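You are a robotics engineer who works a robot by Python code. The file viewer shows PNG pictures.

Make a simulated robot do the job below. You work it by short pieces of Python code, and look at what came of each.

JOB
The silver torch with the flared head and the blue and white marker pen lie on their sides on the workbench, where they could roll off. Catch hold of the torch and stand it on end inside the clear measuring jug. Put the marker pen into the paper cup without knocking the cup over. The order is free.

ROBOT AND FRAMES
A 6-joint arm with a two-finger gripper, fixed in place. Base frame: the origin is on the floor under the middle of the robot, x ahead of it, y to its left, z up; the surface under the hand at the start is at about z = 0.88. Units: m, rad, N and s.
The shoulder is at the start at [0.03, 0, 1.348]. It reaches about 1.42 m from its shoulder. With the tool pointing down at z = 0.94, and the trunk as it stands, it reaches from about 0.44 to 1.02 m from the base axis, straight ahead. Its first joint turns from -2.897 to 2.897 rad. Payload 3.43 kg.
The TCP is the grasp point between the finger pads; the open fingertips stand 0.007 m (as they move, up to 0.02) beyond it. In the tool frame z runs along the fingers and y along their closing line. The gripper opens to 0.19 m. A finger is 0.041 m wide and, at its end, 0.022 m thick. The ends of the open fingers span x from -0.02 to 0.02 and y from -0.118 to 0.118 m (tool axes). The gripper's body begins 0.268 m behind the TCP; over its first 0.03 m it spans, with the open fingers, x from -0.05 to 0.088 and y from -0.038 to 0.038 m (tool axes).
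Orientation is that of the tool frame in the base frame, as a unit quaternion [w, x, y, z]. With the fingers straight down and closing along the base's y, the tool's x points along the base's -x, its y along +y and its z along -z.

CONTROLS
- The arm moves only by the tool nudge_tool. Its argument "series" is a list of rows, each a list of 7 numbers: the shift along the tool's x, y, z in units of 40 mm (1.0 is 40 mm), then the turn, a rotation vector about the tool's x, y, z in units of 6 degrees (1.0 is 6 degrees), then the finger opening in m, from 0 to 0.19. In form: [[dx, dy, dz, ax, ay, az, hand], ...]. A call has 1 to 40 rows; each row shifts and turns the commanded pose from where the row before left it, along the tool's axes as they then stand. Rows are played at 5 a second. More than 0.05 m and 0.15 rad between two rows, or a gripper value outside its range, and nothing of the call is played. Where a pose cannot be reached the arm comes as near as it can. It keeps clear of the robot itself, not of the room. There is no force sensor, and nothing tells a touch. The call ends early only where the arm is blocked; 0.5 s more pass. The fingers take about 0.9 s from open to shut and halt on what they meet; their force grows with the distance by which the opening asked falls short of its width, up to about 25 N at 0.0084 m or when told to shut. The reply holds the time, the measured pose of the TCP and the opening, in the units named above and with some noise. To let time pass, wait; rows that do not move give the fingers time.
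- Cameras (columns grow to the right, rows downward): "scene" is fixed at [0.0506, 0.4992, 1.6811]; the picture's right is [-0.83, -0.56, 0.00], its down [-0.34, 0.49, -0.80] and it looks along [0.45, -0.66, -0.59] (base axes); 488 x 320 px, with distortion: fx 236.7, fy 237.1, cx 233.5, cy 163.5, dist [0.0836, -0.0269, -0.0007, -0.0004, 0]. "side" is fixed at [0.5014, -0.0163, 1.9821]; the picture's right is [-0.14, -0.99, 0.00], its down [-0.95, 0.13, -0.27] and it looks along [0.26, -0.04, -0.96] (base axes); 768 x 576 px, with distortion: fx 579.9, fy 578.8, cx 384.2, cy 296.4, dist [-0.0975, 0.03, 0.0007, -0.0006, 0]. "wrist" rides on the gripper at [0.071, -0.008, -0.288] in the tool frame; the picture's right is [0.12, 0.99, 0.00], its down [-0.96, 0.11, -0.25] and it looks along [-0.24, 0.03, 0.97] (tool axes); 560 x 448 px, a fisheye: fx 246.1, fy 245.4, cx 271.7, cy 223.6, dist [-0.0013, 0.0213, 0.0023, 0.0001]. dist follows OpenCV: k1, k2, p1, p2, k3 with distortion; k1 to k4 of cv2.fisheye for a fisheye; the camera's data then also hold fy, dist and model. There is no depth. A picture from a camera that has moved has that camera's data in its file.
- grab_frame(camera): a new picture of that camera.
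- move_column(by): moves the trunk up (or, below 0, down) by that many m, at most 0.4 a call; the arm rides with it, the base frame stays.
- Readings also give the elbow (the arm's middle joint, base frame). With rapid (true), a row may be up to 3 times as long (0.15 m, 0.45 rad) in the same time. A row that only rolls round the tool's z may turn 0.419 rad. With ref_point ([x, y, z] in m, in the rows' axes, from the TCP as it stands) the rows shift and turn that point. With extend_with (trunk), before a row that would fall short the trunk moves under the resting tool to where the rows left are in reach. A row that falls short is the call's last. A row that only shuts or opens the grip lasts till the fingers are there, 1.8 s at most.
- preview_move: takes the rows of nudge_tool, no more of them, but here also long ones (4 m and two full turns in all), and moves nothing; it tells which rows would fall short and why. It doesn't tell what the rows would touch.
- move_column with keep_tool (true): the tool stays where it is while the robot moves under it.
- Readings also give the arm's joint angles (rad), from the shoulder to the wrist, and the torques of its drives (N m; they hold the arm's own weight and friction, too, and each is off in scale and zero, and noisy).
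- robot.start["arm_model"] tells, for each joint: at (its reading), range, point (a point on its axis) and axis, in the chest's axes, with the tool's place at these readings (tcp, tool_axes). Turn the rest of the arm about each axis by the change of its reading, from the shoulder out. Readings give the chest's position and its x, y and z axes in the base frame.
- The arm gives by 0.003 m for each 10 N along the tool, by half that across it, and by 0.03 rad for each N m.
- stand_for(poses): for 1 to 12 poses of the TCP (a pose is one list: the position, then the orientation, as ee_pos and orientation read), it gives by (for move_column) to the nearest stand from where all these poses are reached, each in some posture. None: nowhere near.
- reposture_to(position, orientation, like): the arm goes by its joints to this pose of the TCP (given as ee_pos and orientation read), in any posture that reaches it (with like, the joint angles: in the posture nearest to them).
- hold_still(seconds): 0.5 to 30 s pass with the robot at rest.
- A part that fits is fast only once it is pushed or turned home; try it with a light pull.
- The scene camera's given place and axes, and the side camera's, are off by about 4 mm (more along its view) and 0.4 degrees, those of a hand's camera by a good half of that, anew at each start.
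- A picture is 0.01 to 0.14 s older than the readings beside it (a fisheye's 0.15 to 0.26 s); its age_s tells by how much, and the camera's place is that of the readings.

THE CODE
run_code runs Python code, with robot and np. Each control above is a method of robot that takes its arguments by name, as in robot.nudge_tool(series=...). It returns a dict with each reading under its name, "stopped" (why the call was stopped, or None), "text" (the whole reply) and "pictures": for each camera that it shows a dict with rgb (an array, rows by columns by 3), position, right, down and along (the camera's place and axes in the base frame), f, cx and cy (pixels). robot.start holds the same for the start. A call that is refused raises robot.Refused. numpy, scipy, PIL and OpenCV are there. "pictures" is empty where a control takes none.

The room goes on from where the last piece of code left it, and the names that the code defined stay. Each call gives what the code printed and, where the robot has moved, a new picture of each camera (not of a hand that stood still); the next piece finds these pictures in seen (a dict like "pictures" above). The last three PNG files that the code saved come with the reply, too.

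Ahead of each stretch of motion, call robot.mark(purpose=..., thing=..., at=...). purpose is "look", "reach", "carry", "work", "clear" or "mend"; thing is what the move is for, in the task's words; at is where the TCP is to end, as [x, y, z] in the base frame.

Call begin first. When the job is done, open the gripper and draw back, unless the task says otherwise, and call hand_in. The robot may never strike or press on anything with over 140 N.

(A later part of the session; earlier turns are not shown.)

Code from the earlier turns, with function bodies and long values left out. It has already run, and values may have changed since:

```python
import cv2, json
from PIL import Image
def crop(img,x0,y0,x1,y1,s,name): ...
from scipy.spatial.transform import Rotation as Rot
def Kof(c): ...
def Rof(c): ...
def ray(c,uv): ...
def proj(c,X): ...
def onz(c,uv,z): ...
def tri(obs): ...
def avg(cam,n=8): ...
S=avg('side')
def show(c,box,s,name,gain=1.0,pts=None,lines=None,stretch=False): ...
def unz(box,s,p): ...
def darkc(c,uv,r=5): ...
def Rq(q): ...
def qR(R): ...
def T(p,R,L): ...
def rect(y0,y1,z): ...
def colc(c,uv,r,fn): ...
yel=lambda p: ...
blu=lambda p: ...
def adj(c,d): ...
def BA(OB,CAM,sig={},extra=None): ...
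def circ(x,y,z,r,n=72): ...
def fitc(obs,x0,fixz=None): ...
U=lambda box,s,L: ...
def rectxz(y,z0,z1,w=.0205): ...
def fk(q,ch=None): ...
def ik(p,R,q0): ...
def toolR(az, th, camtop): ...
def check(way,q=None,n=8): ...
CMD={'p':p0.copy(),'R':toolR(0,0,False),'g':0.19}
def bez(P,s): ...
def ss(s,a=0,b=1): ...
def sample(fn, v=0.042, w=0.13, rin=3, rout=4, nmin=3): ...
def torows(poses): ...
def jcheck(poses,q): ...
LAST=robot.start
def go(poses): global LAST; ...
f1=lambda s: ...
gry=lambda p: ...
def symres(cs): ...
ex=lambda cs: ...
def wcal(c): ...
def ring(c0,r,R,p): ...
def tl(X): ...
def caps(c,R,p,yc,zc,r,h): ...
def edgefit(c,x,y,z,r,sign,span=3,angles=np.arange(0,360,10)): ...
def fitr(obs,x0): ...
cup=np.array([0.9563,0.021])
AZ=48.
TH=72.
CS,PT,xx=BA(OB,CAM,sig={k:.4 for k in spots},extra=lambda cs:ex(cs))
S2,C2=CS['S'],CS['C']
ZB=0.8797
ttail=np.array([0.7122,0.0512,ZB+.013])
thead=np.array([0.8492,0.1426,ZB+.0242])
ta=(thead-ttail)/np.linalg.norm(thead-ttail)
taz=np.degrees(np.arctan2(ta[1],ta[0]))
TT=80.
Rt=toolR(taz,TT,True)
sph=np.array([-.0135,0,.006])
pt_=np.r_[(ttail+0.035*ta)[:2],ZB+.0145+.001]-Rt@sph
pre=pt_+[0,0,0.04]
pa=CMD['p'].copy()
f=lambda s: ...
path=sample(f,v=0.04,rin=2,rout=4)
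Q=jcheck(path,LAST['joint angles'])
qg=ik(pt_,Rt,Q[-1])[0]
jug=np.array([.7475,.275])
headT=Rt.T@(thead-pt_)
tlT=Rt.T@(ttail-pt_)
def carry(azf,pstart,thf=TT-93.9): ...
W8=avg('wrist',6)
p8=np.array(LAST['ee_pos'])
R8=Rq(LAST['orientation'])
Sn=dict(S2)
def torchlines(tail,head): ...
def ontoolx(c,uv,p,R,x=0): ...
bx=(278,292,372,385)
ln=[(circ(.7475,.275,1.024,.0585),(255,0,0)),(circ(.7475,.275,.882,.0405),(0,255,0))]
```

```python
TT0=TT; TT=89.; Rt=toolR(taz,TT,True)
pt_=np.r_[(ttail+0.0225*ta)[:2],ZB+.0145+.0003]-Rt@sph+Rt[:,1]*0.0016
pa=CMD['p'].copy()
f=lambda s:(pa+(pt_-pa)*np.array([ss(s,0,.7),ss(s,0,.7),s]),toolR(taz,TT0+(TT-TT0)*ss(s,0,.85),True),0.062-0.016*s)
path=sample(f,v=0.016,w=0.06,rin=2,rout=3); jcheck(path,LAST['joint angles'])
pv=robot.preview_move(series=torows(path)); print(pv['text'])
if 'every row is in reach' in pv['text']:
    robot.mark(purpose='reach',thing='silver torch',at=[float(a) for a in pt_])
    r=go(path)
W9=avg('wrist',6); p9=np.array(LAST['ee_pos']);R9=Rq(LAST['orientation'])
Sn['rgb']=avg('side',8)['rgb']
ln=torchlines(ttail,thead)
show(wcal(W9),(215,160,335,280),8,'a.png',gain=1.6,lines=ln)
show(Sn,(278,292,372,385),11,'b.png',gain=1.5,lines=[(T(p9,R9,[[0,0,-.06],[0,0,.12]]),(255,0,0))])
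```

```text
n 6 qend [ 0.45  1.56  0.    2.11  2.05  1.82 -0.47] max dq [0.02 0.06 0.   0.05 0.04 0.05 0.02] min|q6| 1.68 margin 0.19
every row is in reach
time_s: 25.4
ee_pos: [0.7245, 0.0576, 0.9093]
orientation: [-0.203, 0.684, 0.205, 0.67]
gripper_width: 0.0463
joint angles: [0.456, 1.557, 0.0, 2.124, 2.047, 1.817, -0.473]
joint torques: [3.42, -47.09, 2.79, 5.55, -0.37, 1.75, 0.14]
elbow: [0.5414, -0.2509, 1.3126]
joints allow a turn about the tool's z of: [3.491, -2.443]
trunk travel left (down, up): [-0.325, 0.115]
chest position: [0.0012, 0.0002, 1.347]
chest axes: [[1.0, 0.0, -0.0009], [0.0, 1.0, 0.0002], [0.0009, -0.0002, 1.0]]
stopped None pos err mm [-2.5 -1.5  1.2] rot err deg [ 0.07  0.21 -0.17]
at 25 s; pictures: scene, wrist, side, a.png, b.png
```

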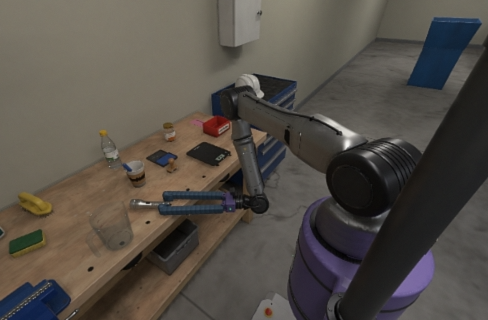

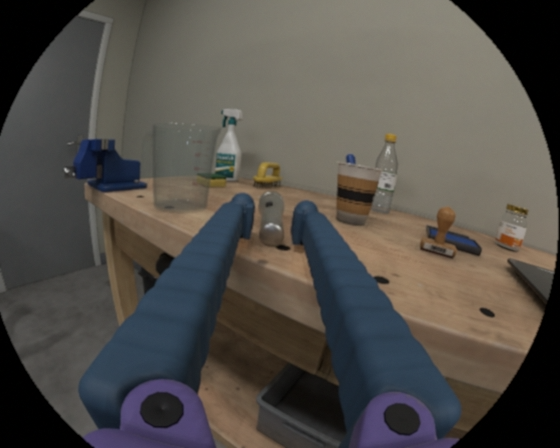

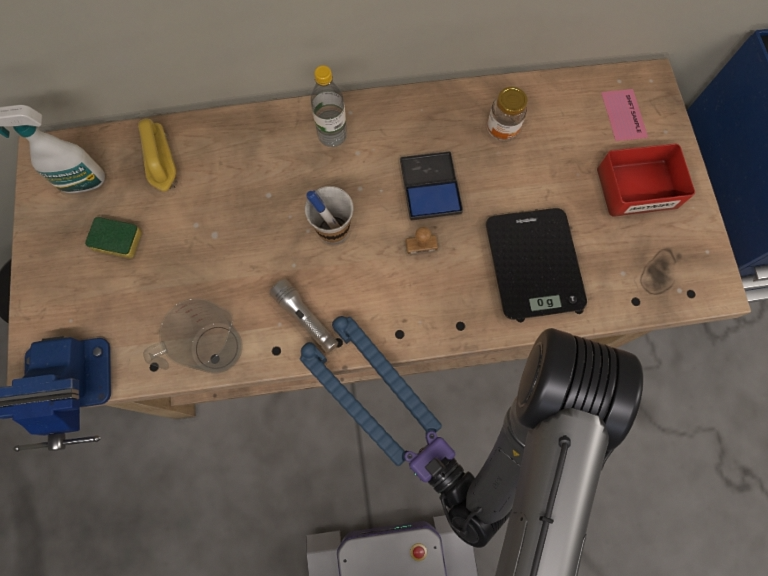

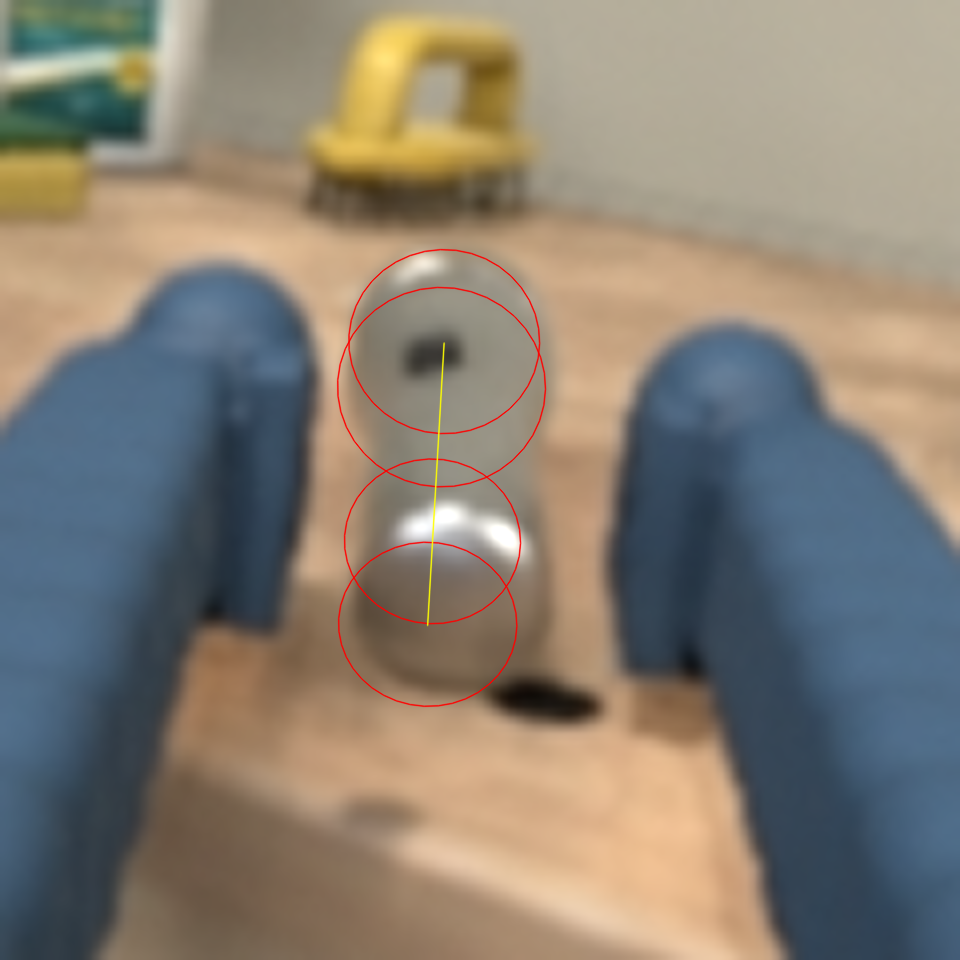

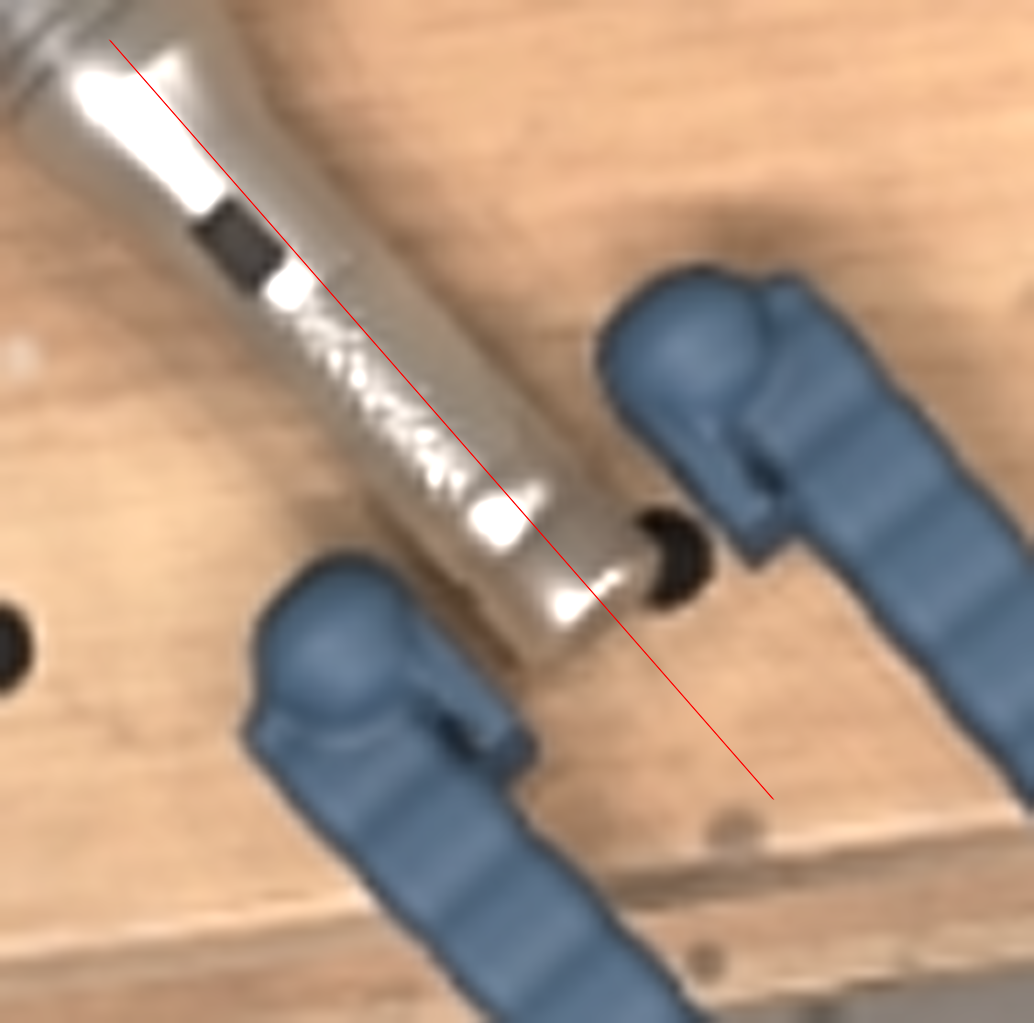

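```python
bx0=(278,292)
for nm,q,x in [('sphR',(688,348),.0135),('sphL',(337,645),.0135),('shaftR',(795,280),.01),('shaftL',(245,735),.01),('tail L',(545,668),-.015),('tail R',(662,565),-.015),('fillet',(500,520),-.001),('padR',(755,568),0),('padL',(538,752),0)]:
    print(nm,ontoolx(Sn,unz(bx0,11,q),p9,R9,x).round(4))
print('model tail',(R9.T@(ttail-p9)).round(4),'head',(R9.T@(thead-p9)).round(4))
Sx=dict(S2); Sx['rgb']=S['rgb']
# unobstructed top view, resampled along the torch axis
from scipy.ndimage import map_coordinates
def strip(c,tail,head,name,s0=-.01,s1=.18):
    a=(head-tail)/np.linalg.norm(head-tail); d=(tail+head)/2-c['position']; u=np.cross(a,d); u/=np.linalg.norm(u)
    ssx=np.arange(s0,s1,.00016); uu=np.arange(-.03,.03,.00016); G=tail+ssx[None,:,None]*a+uu[:,None,None]*u
    q=proj(c,G.reshape(-1,3)); im=np.stack([map_coordinates(np.array(c['rgb'],float)[...,k],[q[:,1],q[:,0]],order=3) for k in range(3)],-1).reshape(len(uu),len(ssx),3)
    im=np.ascontiguousarray(np.clip(im*1.4,0,255).astype(np.uint8))
    for s in np.arange(0,.171,.01): x=int((s-s0)/.00016); cv2.line(im,(x,0),(x,25),(255,0,0),1); cv2.line(im,(x,len(uu)-25),(x,len(uu)),(255,0,0),1)
    for w in(-.0143,.0143): y=int((w+.03)/.00016); cv2.line(im,(0,y),(40,y),(0,255,0),1)
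    return im
Image.fromarray(np.vstack([strip(c,ttail,thead,'') for c in [CS['W1'],CS['W4'],Sx]])).save('a.png')
```

```text
sphR [0.0135 0.0389 0.0064]
sphL [ 0.0135 -0.039   0.0063]
shaftR [0.01   0.0608 0.0042]
shaftL [ 0.01   -0.0604  0.0055]
tail L [-0.015  -0.0138 -0.0138]
tail R [-0.015   0.0132 -0.0133]
fillet [-0.001  -0.0036  0.0081]
padR [ 0.      0.0237 -0.0276]
padL [ 0.     -0.0247 -0.0274]
model tail [-0.0169 -0.0014 -0.0135] head [-0.0024 -0.0019  0.151 ]
at 25 s; pictures: a.png
```

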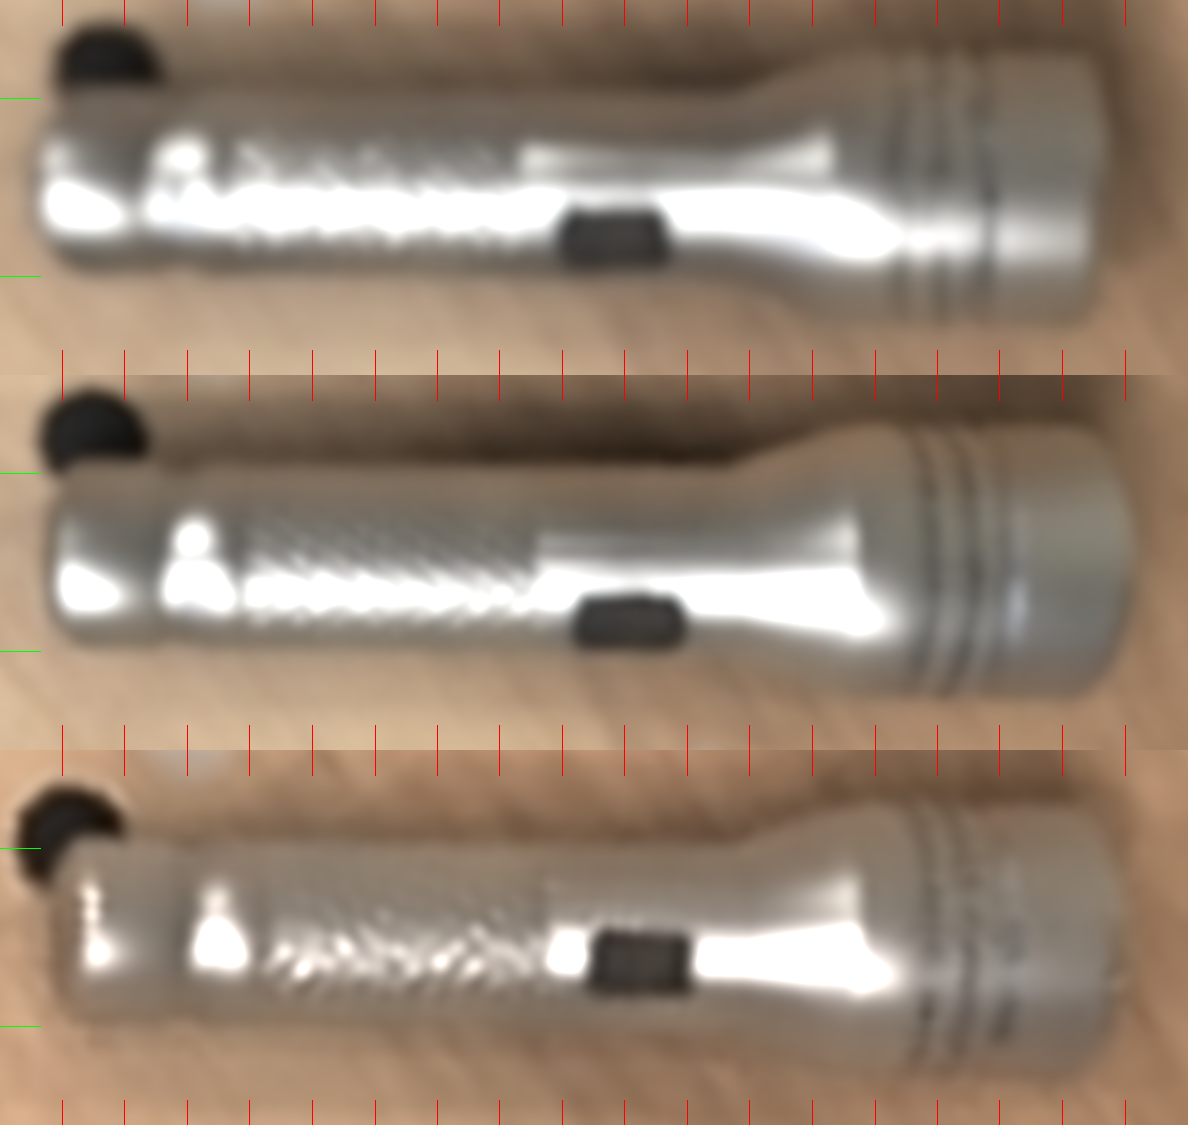

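```python
pg=pt_+Rt[:,2]*0.0025+[0,0,-0.0006]
r=go([(pg,Rt,0.039),(pg,Rt,0.033),(pg,Rt,0.027),(pg,Rt,0.016)])
W10=avg('wrist',6); p10=np.array(LAST['ee_pos']);R10=Rq(LAST['orientation'])
Sn['rgb']=avg('side',8)['rgb']
show(wcal(W10),(215,160,335,280),8,'a.png',gain=1.6)
show(Sn,(260,265,372,385),9,'b.png',gain=1.5,lines=[(T(p10,R10,[[-.016,0,-.03],[-.003,0,.16]]),(255,0,0))])
```

```text
time_s: 26.5
ee_pos: [0.7262, 0.06, 0.9091]
orientation: [-0.203, 0.684, 0.21, 0.669]
gripper_width: 0.0298
joint angles: [0.454, 1.553, 0.0, 2.119, 2.046, 1.808, -0.471]
joint torques: [2.77, -46.98, 2.55, 5.75, -0.22, 1.8, 0.06]
elbow: [0.5422, -0.25, 1.3128]
joints allow a turn about the tool's z of: [3.491, -2.443]
trunk travel left (down, up): [-0.325, 0.115]
chest position: [0.0012, 0.0003, 1.347]
chest axes: [[1.0, 0.0, -0.0009], [0.0, 1.0, 0.0001], [0.0009, -0.0001, 1.0]]
stopped None pos err mm [-2.8 -0.5  1.6] rot err deg [-0.34  0.17  0.24]
at 27 s; pictures: scene, wrist, side, a.png, b.png
```

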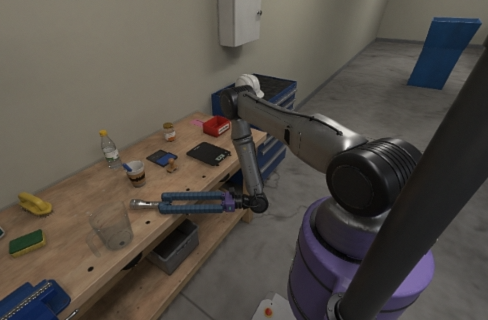

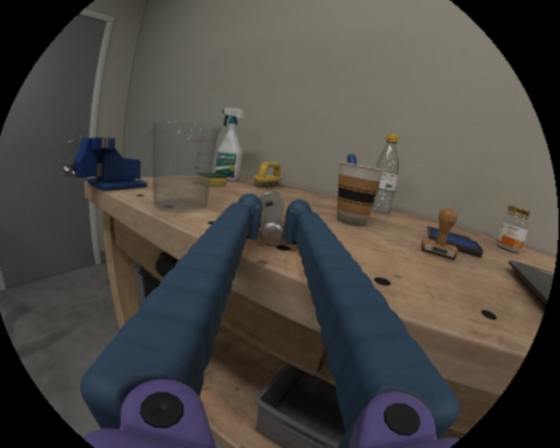

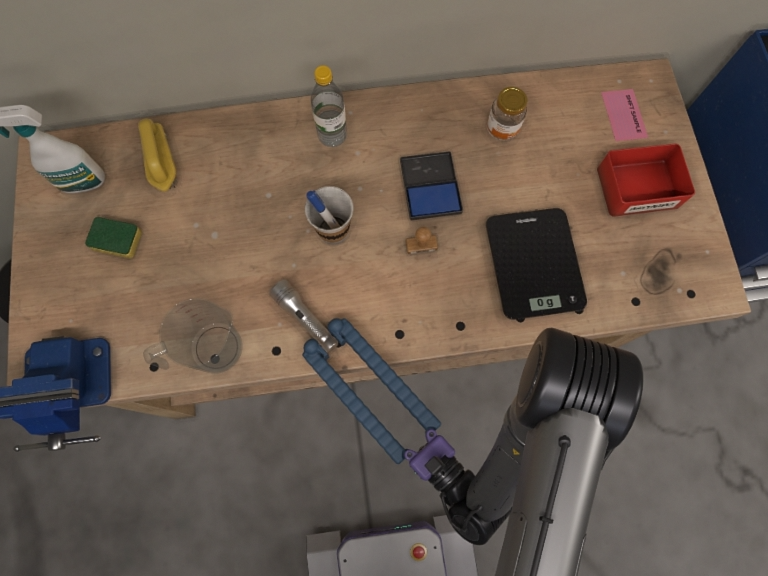

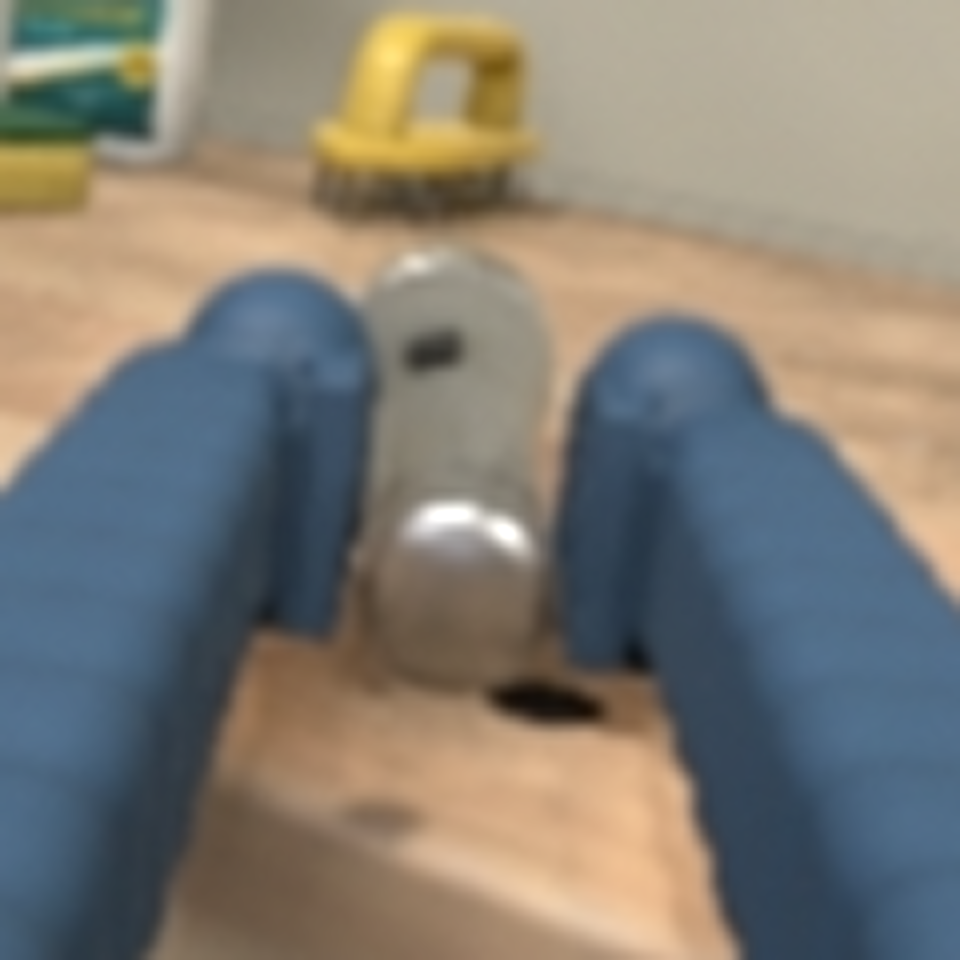

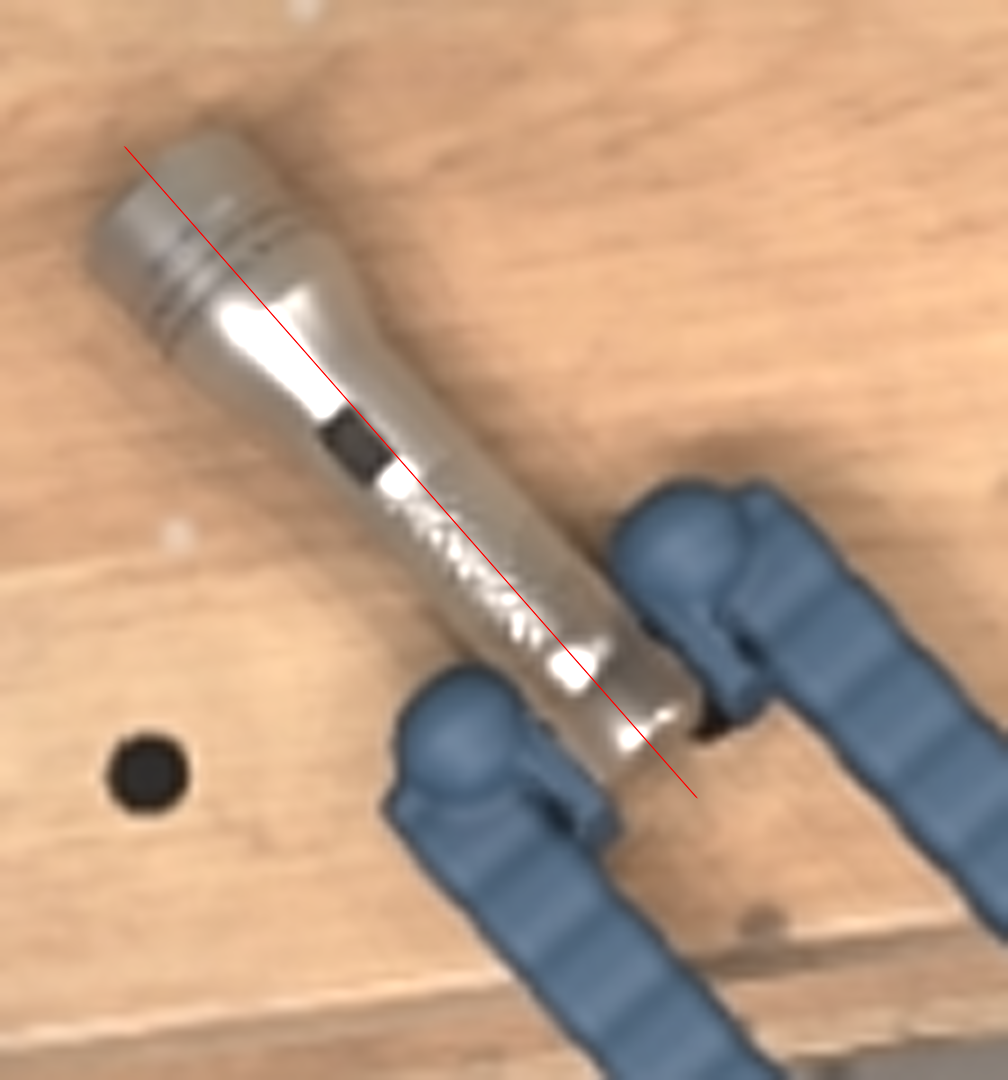

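```python
ttail=np.array([0.7110,0.0500,ZB+.0145]); thead=np.array([0.8500,0.1428,ZB+.0245])
tlT=R10.T@(ttail-p10); headT=R10.T@(thead-p10); print(tlT,headT)
tlT[1]=0; headT[1]=0
dT=(headT-tlT)/np.linalg.norm(headT-tlT); slope=np.degrees(np.arctan2(dT[0],dT[2])); print('slope',slope)
upT=np.array([dT[2],0,-dT[0]]); rimT=headT-0.022*upT
AF=88.; THF=-slope; Rf=toolR(AF,THF,True); af=np.array([np.cos(np.radians(AF)),np.sin(np.radians(AF))])
hf=np.r_[jug-0.011*af,1.048]; kf=hf+Rf@(rimT-headT)
k0=CMD['p']+Rt@rimT
from scipy.interpolate import PchipInterpolator as PC, CubicSpline as CSp
sk=[0,.12,.3,.5,.68,.84,.94,1]
K=np.array([k0,k0+[0,0,.001],k0+[-.004,-.002,.007],k0+[-.012,-.002,.05],[.822,.160,1.02],[.785,.205,1.068],[kf[0]+.006,kf[1]-.008,1.062],kf])
kf_=PC(sk,K); th_=PC(sk,[TT,TT-14,TT-38,TT-64,TT-82,THF+1.5,THF,THF]); az_=PC(sk,[taz,taz+2,taz+15,taz+36,AF-4,AF,AF,AF])
def fT(s):
    R=toolR(float(az_(s)),float(th_(s)),True); return kf_(s)-R@rimT,R,0.016
path=sample(fT,v=0.032,w=0.10,rin=3,rout=4); Q=jcheck(path,LAST['joint angles'])
for (p,R,g),q in zip(path,Q[1:]):
    h=p+R@headT; print(p.round(3),'rim',(p+R@rimT).round(3),'d jug',np.hypot(*(h[:2]-jug)).round(3),'d cup',np.hypot(*(p[:2]-cup)).round(3),q[4:].round(2))
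print(robot.preview_move(series=torows(path))['text'])
```

```text
[-0.01531682 -0.00024274 -0.01784338] [-0.0014494   0.00044176  0.14901005]
slope 4.751010274053003
n 26 qend [-0.41  0.66  0.    1.4  -0.08  1.12  2.05] max dq [0.06 0.11 0.   0.08 0.23 0.15 0.22] min|q6| 0.65 margin 0.2
[0.73  0.061 0.911] rim [0.854 0.144 0.881] d jug 0.169 d cup 0.23 [ 2.07  1.8  -0.46]
[0.732 0.061 0.919] rim [0.854 0.144 0.882] d jug 0.169 d cup 0.228 [ 2.09  1.74 -0.45]
[0.736 0.062 0.932] rim [0.854 0.144 0.882] d jug 0.169 d cup 0.224 [ 2.13  1.65 -0.42]
[0.742 0.063 0.946] rim [0.854 0.144 0.883] d jug 0.169 d cup 0.219 [ 2.16  1.52 -0.36]
[0.749 0.063 0.959] rim [0.854 0.144 0.883] d jug 0.169 d cup 0.211 [ 2.16  1.37 -0.29]
[0.757 0.062 0.971] rim [0.853 0.143 0.884] d jug 0.169 d cup 0.203 [ 2.13  1.22 -0.19]
[0.766 0.062 0.983] rim [0.852 0.143 0.885] d jug 0.168 d cup 0.194 [ 2.06  1.07 -0.08]
[0.775 0.063 0.993] rim [0.851 0.142 0.887] d jug 0.167 d cup 0.186 [1.96 0.94 0.05]
[0.785 0.066 1.004] rim [0.85  0.142 0.889] d jug 0.166 d cup 0.177 [1.83 0.82 0.21]
[0.794 0.07  1.015] rim [0.849 0.142 0.893] d jug 0.164 d cup 0.17 [1.66 0.73 0.39]
[0.802 0.074 1.027] rim [0.848 0.142 0.898] d jug 0.162 d cup 0.163 [1.45 0.67 0.61]
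[0.811 0.08  1.04 ] rim [0.847 0.142 0.905] d jug 0.16 d cup 0.157 [1.22 0.65 0.83]
[0.818 0.087 1.053] rim [0.845 0.142 0.913] d jug 0.158 d cup 0.153 [1.   0.66 1.04]
[0.824 0.095 1.067] rim [0.844 0.142 0.923] d jug 0.155 d cup 0.152 [0.8  0.69 1.22]
[0.828 0.104 1.081] rim [0.842 0.142 0.934] d jug 0.153 d cup 0.153 [0.62 0.74 1.38]
[0.831 0.116 1.1  ] rim [0.839 0.144 0.951] d jug 0.148 d cup 0.157 [0.47 0.81 1.5 ]
[0.831 0.13  1.124] rim [0.835 0.147 0.972] d jug 0.141 d cup 0.166 [0.35 0.88 1.6 ]
[0.828 0.146 1.149] rim [0.829 0.153 0.997] d jug 0.132 d cup 0.179 [0.24 0.96 1.68]
[0.822 0.165 1.173] rim [0.822 0.16  1.02 ] d jug 0.121 d cup 0.197 [0.14 1.03 1.75]
[0.813 0.187 1.193] rim [0.812 0.172 1.041] d jug 0.105 d cup 0.219 [0.05 1.09 1.83]
[0.802 0.211 1.209] rim [0.801 0.186 1.058] d jug 0.086 d cup 0.245 [-0.01  1.14  1.9 ]
[0.786 0.236 1.217] rim [0.785 0.205 1.068] d jug 0.062 d cup 0.274 [-0.06  1.17  1.96]
[0.767 0.256 1.215] rim [0.766 0.222 1.066] d jug 0.037 d cup 0.302 [-0.08  1.16  2.01]
[0.753 0.27  1.21 ] rim [0.752 0.234 1.062] d jug 0.019 d cup 0.322 [-0.08  1.15  2.04]
[0.748 0.276 1.201] rim [0.747 0.241 1.052] d jug 0.012 d cup 0.329 [-0.08  1.13  2.05]
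[0.748 0.278 1.196] rim [0.746 0.242 1.048] d jug 0.011 d cup 0.331 [-0.08  1.12  2.05]
every row is in reach
at 27 s; pictures: scene, wrist, side
```

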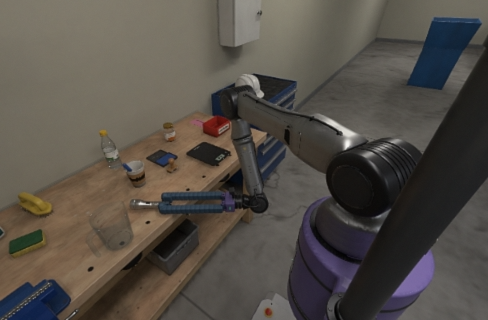

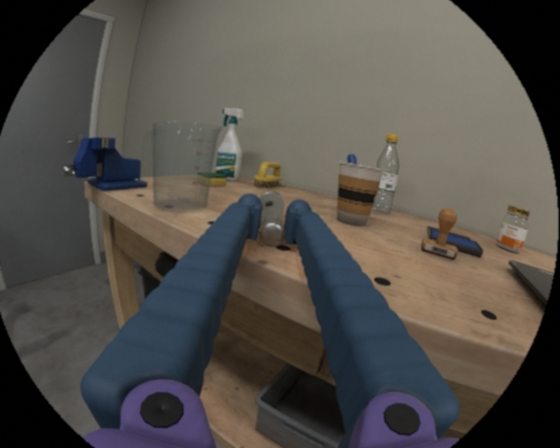

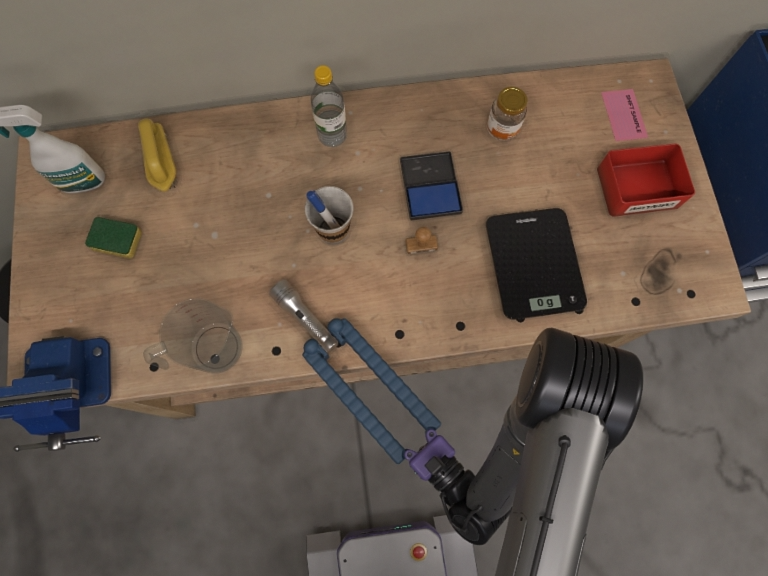

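```python
pfinT=np.r_[jug-0.011*af,0.883]-Rf@headT
robot.mark(purpose='carry',thing='silver torch',at=[float(a) for a in pfinT])
SM=0.32
r=go(sample(lambda s:fT(SM*s),v=0.032,w=0.10,rin=3,rout=2))
W11=avg('wrist',6); p11=np.array(LAST['ee_pos']);R11=Rq(LAST['orientation'])
Sn['rgb']=avg('side',6)['rgb']; Cn=dict(C2); Cn['rgb']=avg('scene',6)['rgb']
ln=torchlines(T(p11,R11,tlT),T(p11,R11,headT))
show(wcal(W11),(215,160,335,280),8,'a.png',gain=1.6,lines=ln)
show(Sn,(260,260,372,360),9,'b.png',gain=1.5,lines=ln)
show(Cn,(115,165,190,225),13,'c.png',gain=1.6,lines=ln)
```

```text
time_s: 29.1
ee_pos: [0.7883, 0.0639, 1.009]
orientation: [-0.171, 0.825, 0.391, 0.369]
gripper_width: 0.0298
joint angles: [0.3, 0.831, 0.0, 2.101, 1.775, 0.778, 0.267]
joint torques: [4.37, -47.43, 2.77, -5.63, 0.77, 1.81, 0.21]
elbow: [0.4621, -0.1335, 1.7006]
joints allow a turn about the tool's z of: [2.618, -3.316]
trunk travel left (down, up): [-0.325, 0.115]
chest position: [0.0011, 0.0005, 1.347]
chest axes: [[1.0, 0.0, -0.0008], [0.0, 1.0, 0.0], [0.0008, 0.0, 1.0]]
stopped None pos err mm [ 0.5 -3.1  1.2] rot err deg [-0.48 -0.08  0.03]
at 29 s; pictures: scene, wrist, side, a.png, b.png, c.png
```

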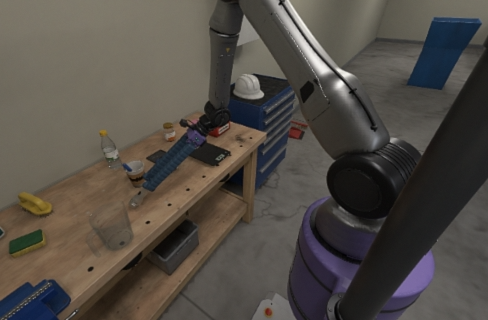

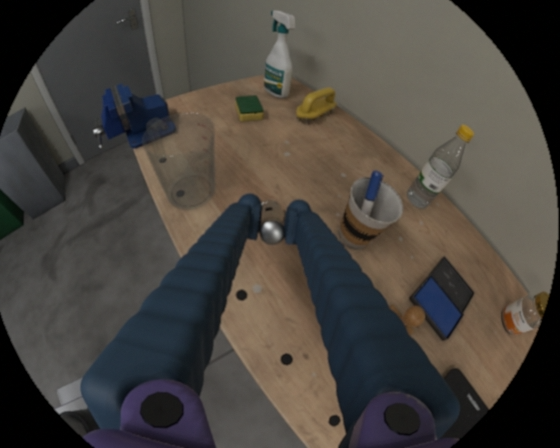

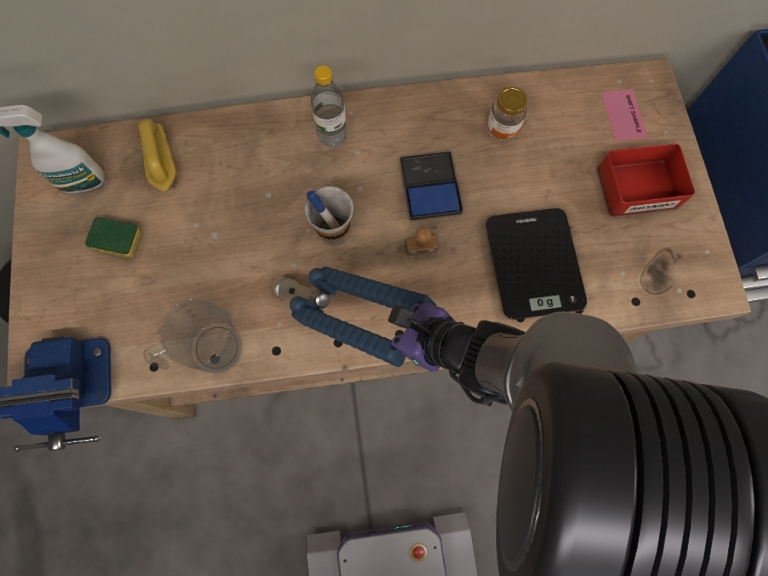

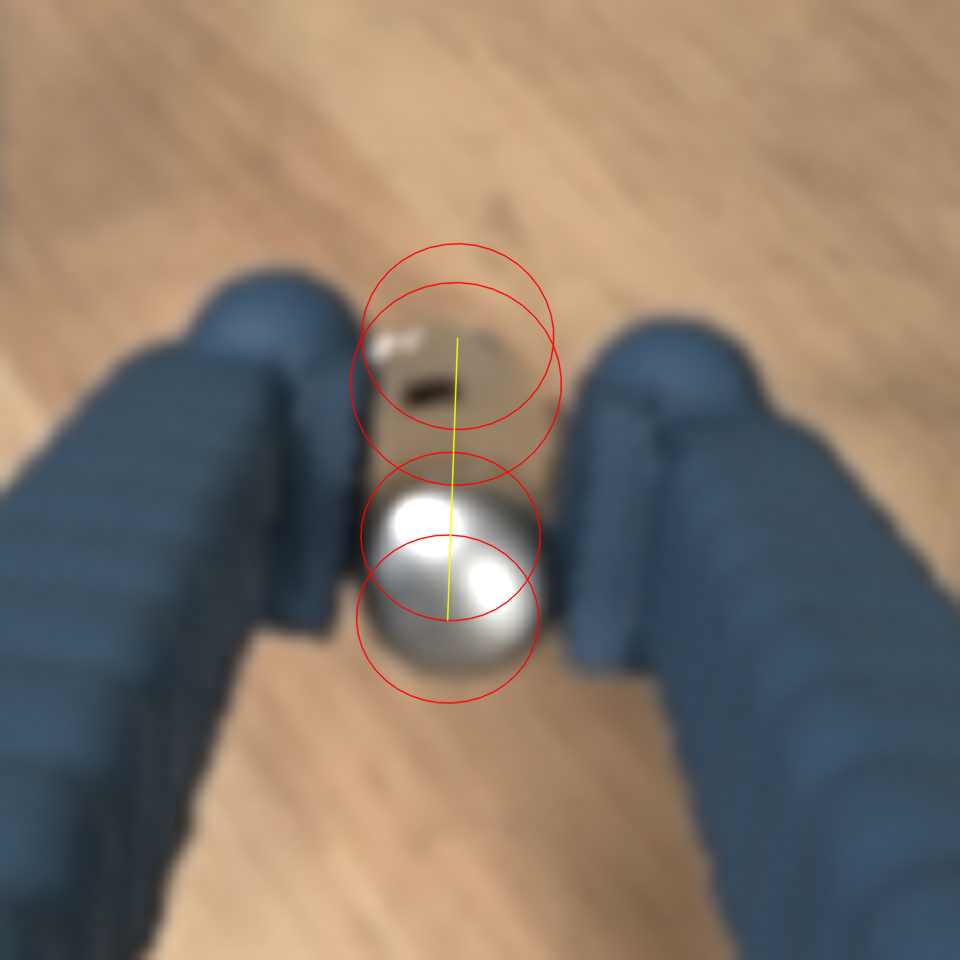

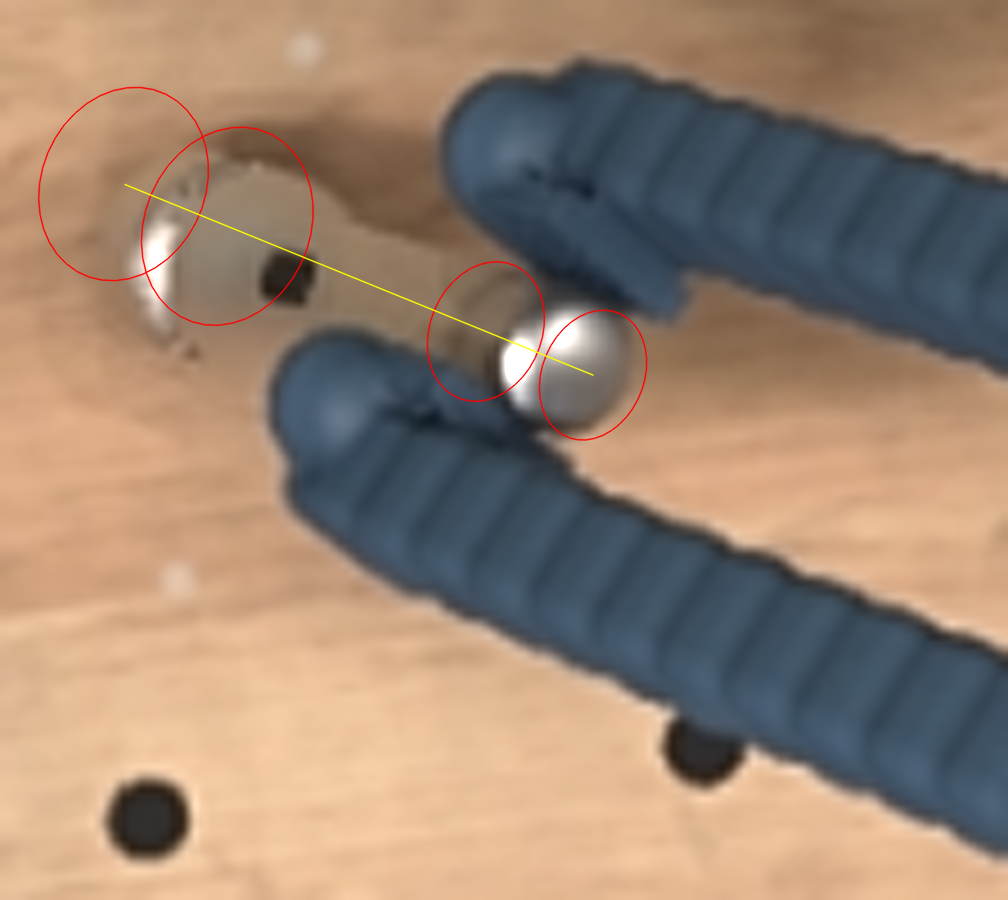

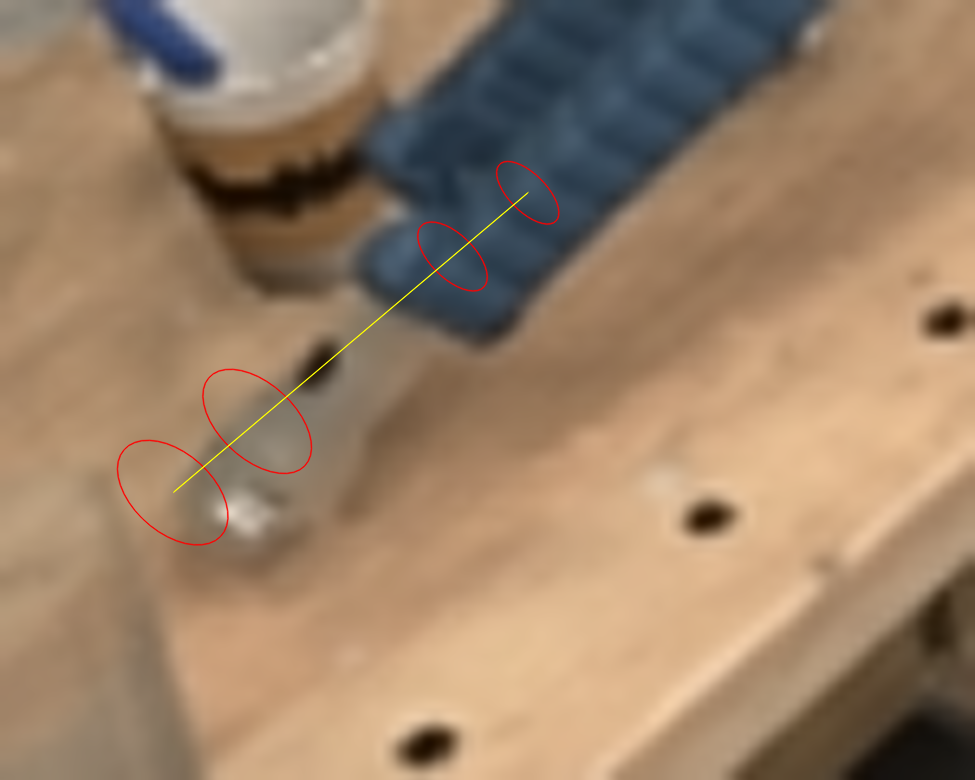

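```python
def intool(X,p,R): return R.T@(X-p)
wb=(215,160)
Xa,e=tri([(S2,unz((260,265),9,(357,446))),(wcal(W10),unz(wb,8,(434,349)))]); swA=intool(Xa,p10,R10); print('switch at grasp',swA.round(4),e)
Xb,e=tri([(S2,unz((260,260),9,(289,278))),(wcal(W11),unz(wb,8,(432,392))),(C2,unz((115,165),13,(320,365)))]); swB=intool(Xb,p11,R11); print('switch now',swB.round(4),e)
Xb,e=tri([(S2,unz((260,260),9,(289,278))),(wcal(W11),unz(wb,8,(432,392)))]); print('switch now 2',intool(Xb,p11,R11).round(4),e)
piv=np.array([-.0127,0,.012])
def pose(ang,dx=0,dz=0,yaw=0):
    Rr=Rot.from_euler('yx',[ang,yaw],degrees=True).as_matrix(); g=lambda v:piv+Rr@(v-piv)+[dx,0,dz]
    return g(tlT),g(headT),g(swA)
for ang in [-6,-8,-10,-12]:
    t_,h_,s_=pose(ang); print(ang,s_.round(4),'wrist px',(proj(wcal(W11),T(p11,R11,s_))[0]-unz(wb,8,(432,392))).round(1),'side px',(proj(S2,T(p11,R11,s_))[0]-unz((260,260),9,(289,278))).round(1),'rim z',(T(p11,R11,h_)[2]-.022*np.sin(np.radians(48.3+slope+ang))).round(4))
t_,h_,s_=pose(-9)
ln=torchlines(T(p11,R11,t_),T(p11,R11,h_))
show(wcal(W11),(215,160,335,280),8,'a.png',gain=1.6,lines=ln)
show(Sn,(260,260,372,360),9,'b.png',gain=1.5,lines=ln)
show(Cn,(115,165,190,225),13,'c.png',gain=1.6,lines=ln)
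```

```text
switch at grasp [ 0.0083 -0.0054  0.0702] [array([ 0.12, -0.11]), array([-0.21, -0.01])]
switch now [-0.0019 -0.0061  0.0733] [array([-0.06, -0.42]), array([-0.9 ,  1.12]), array([-0.28, -0.19])]
switch now 2 [ 0.0002 -0.0061  0.0697] [array([ 0.17, -0.64]), array([-0.81,  0.21])]
-6 [ 0.0021 -0.0054  0.0721] wrist px [-0.1 -1.3] side px [-1.  -1.8] rim z 0.8812
-8 [ 0.     -0.0054  0.0726] wrist px [-0.3  0. ] side px [-0.3 -1.2] rim z 0.8783
-10 [-0.0021 -0.0054  0.073 ] wrist px [-0.5  1.4] side px [ 0.3 -0.6] rim z 0.8755
-12 [-0.0043 -0.0054  0.0733] wrist px [-0.6  2.7] side px [ 1. -0.] rim z 0.8729
at 29 s; pictures: a.png, b.png, c.png
```

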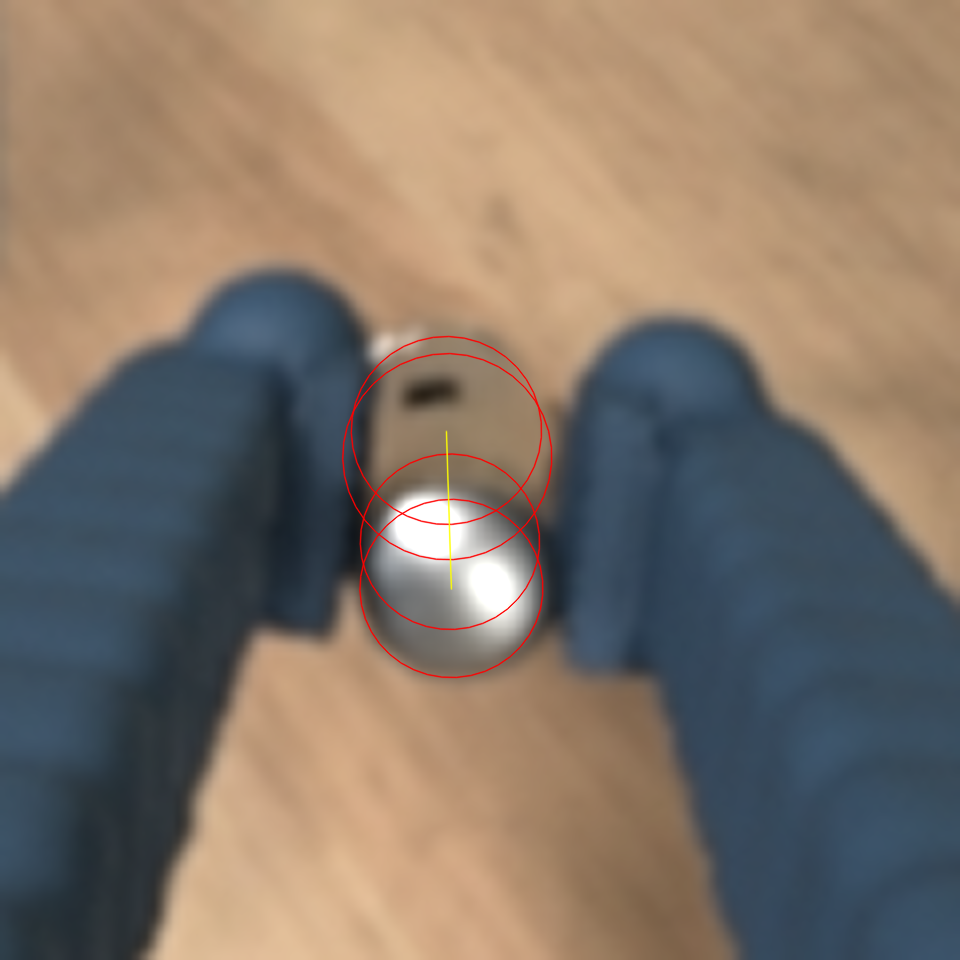

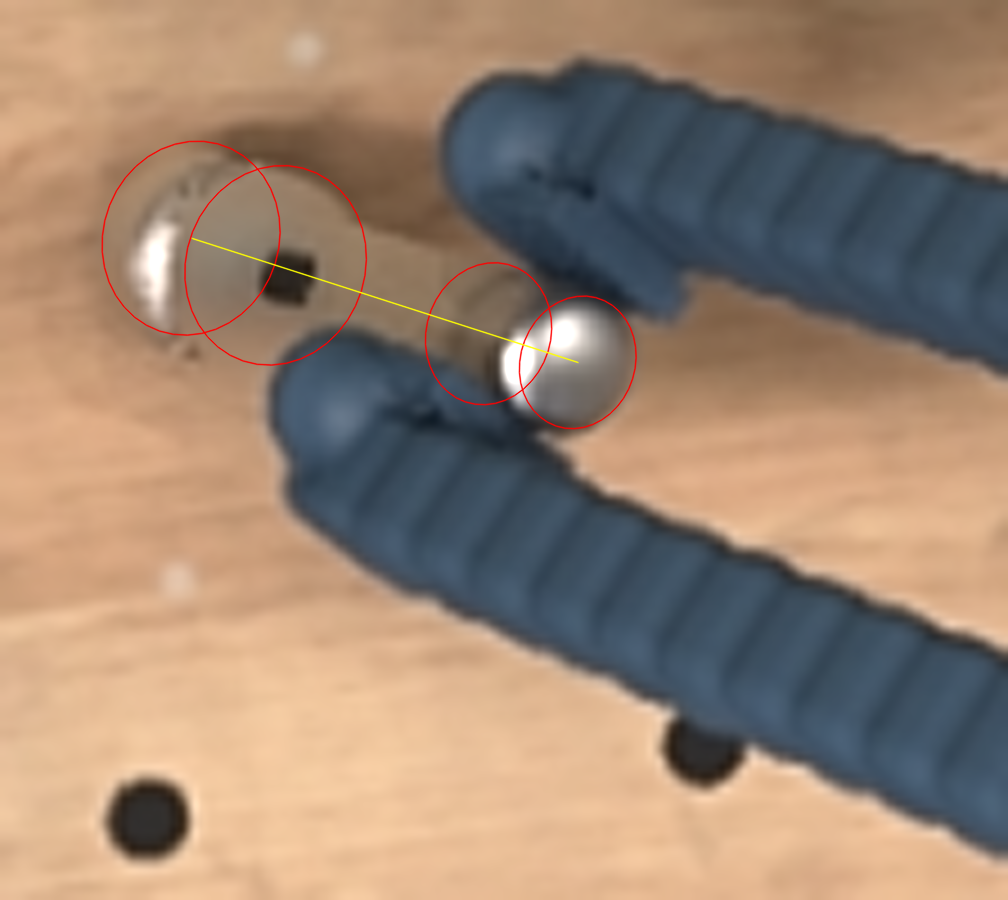

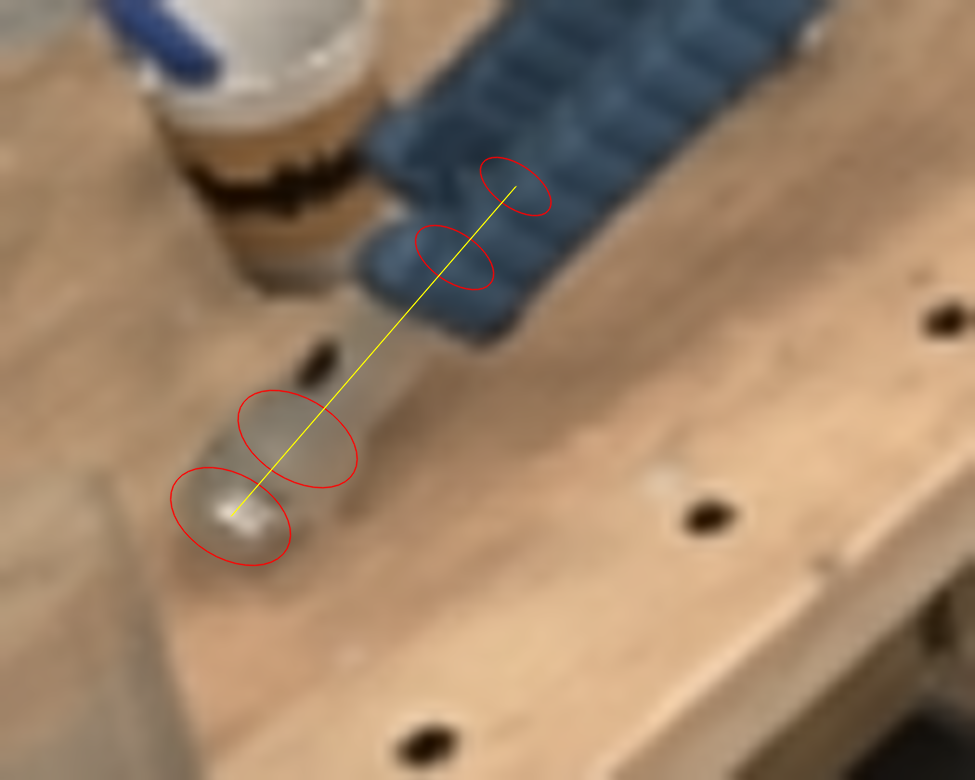

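```python
tlT0,headT0=tlT.copy(),headT.copy()
tlB,headB,_=pose(-7.5)
dT=(headB-tlB)/np.linalg.norm(headB-tlB); slope2=np.degrees(np.arctan2(dT[0],dT[2])); upT=np.array([dT[2],0,-dT[0]]); rimB=headB-0.022*upT
th0=float(th_(SM)); az0=float(az_(SM)); k0=CMD['p']+CMD['R']@rimB; print(slope2,th0,az0,k0)
THF=-slope2; Rf=toolR(AF,THF,True); hf=np.r_[jug-0.011*af,1.05]; kf=hf+Rf@(rimB-headB)
sk=[0,.15,.3,.42,.62,.8,.93,1]
K=np.array([k0,[k0[0],k0[1],ZB+.0015],[k0[0],k0[1],ZB+.004],[k0[0]-.003,k0[1]+.001,ZB+.03],[.815,.155,1.02],[.783,.203,1.068],[kf[0]+.006,kf[1]-.008,1.063],kf])
kf2=PC(sk,K); th2=PC(sk,[th0,33,19,11,THF+1,THF,THF,THF]); az2=PC(sk,[az0,az0+13,az0+25,az0+32,AF,AF,AF,AF])
def fU(s):
    R=toolR(float(az2(s)),float(th2(s)),True); return kf2(s)-R@rimB,R,0.016
path=sample(fU,v=0.032,w=0.10,rin=2,rout=4); Q=jcheck(path,LAST['joint angles'])
for (p,R,g),q in zip(path,Q[1:]):
    h=p+R@headB; print(p.round(3),'rim',(p+R@rimB).round(3),'d jug',np.hypot(*(h[:2]-jug)).round(3),'d cup',np.hypot(*(p[:2]-cup)).round(3),q[4:].round(2))
print(robot.preview_move(series=torows(path))['text'])
```

```text
-2.7489897259469944 48.341881757270734 50.51691954136207 [0.84073621 0.13124787 0.87828617]
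n 20 qend [-0.34  0.62  0.    1.47  0.05  1.04  1.92] max dq [0.05 0.03 0.   0.08 0.21 0.06 0.2 ] min|q6| 0.64 margin 0.46
[0.791 0.069 1.01 ] rim [0.841 0.131 0.879] d jug 0.167 d cup 0.172 [1.72 0.75 0.33]
[0.799 0.073 1.016] rim [0.841 0.131 0.879] d jug 0.166 d cup 0.165 [1.56 0.7  0.49]
[0.809 0.079 1.021] rim [0.841 0.131 0.88 ] d jug 0.165 d cup 0.159 [1.35 0.66 0.69]
[0.817 0.086 1.026] rim [0.841 0.131 0.881] d jug 0.163 d cup 0.154 [1.14 0.64 0.89]
[0.824 0.095 1.03 ] rim [0.841 0.131 0.882] d jug 0.162 d cup 0.151 [0.94 0.65 1.08]
[0.83  0.104 1.033] rim [0.841 0.131 0.882] d jug 0.16 d cup 0.151 [0.76 0.67 1.24]
[0.835 0.114 1.036] rim [0.841 0.131 0.883] d jug 0.159 d cup 0.153 [0.6  0.71 1.37]
[0.839 0.125 1.038] rim [0.841 0.131 0.884] d jug 0.158 d cup 0.156 [0.46 0.75 1.48]
[0.84  0.136 1.048] rim [0.84  0.132 0.895] d jug 0.155 d cup 0.163 [0.33 0.8  1.56]
[0.838 0.148 1.071] rim [0.837 0.133 0.918] d jug 0.151 d cup 0.173 [0.22 0.87 1.64]
[0.834 0.159 1.099] rim [0.832 0.137 0.947] d jug 0.145 d cup 0.184 [0.16 0.93 1.69]
[0.828 0.169 1.128] rim [0.826 0.142 0.976] d jug 0.137 d cup 0.196 [0.12 0.98 1.72]
[0.821 0.18  1.156] rim [0.82  0.15  1.005] d jug 0.127 d cup 0.209 [0.09 1.03 1.75]
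[0.812 0.193 1.182] rim [0.811 0.161 1.031] d jug 0.112 d cup 0.225 [0.07 1.07 1.79]
[0.801 0.212 1.204] rim [0.8   0.178 1.053] d jug 0.092 d cup 0.246 [0.06 1.1  1.82]
[0.786 0.234 1.218] rim [0.785 0.2   1.068] d jug 0.065 d cup 0.273 [0.05 1.11 1.86]
[0.767 0.254 1.217] rim [0.766 0.22  1.067] d jug 0.038 d cup 0.3 [0.05 1.09 1.89]
[0.754 0.268 1.213] rim [0.752 0.234 1.063] d jug 0.02 d cup 0.32 [0.05 1.07 1.91]
[0.748 0.275 1.204] rim [0.747 0.241 1.054] d jug 0.013 d cup 0.328 [0.05 1.04 1.92]
[0.748 0.276 1.2  ] rim [0.746 0.242 1.05 ] d jug 0.011 d cup 0.33 [0.05 1.04 1.92]
every row is in reach
at 29 s; pictures: scene, wrist, side
```

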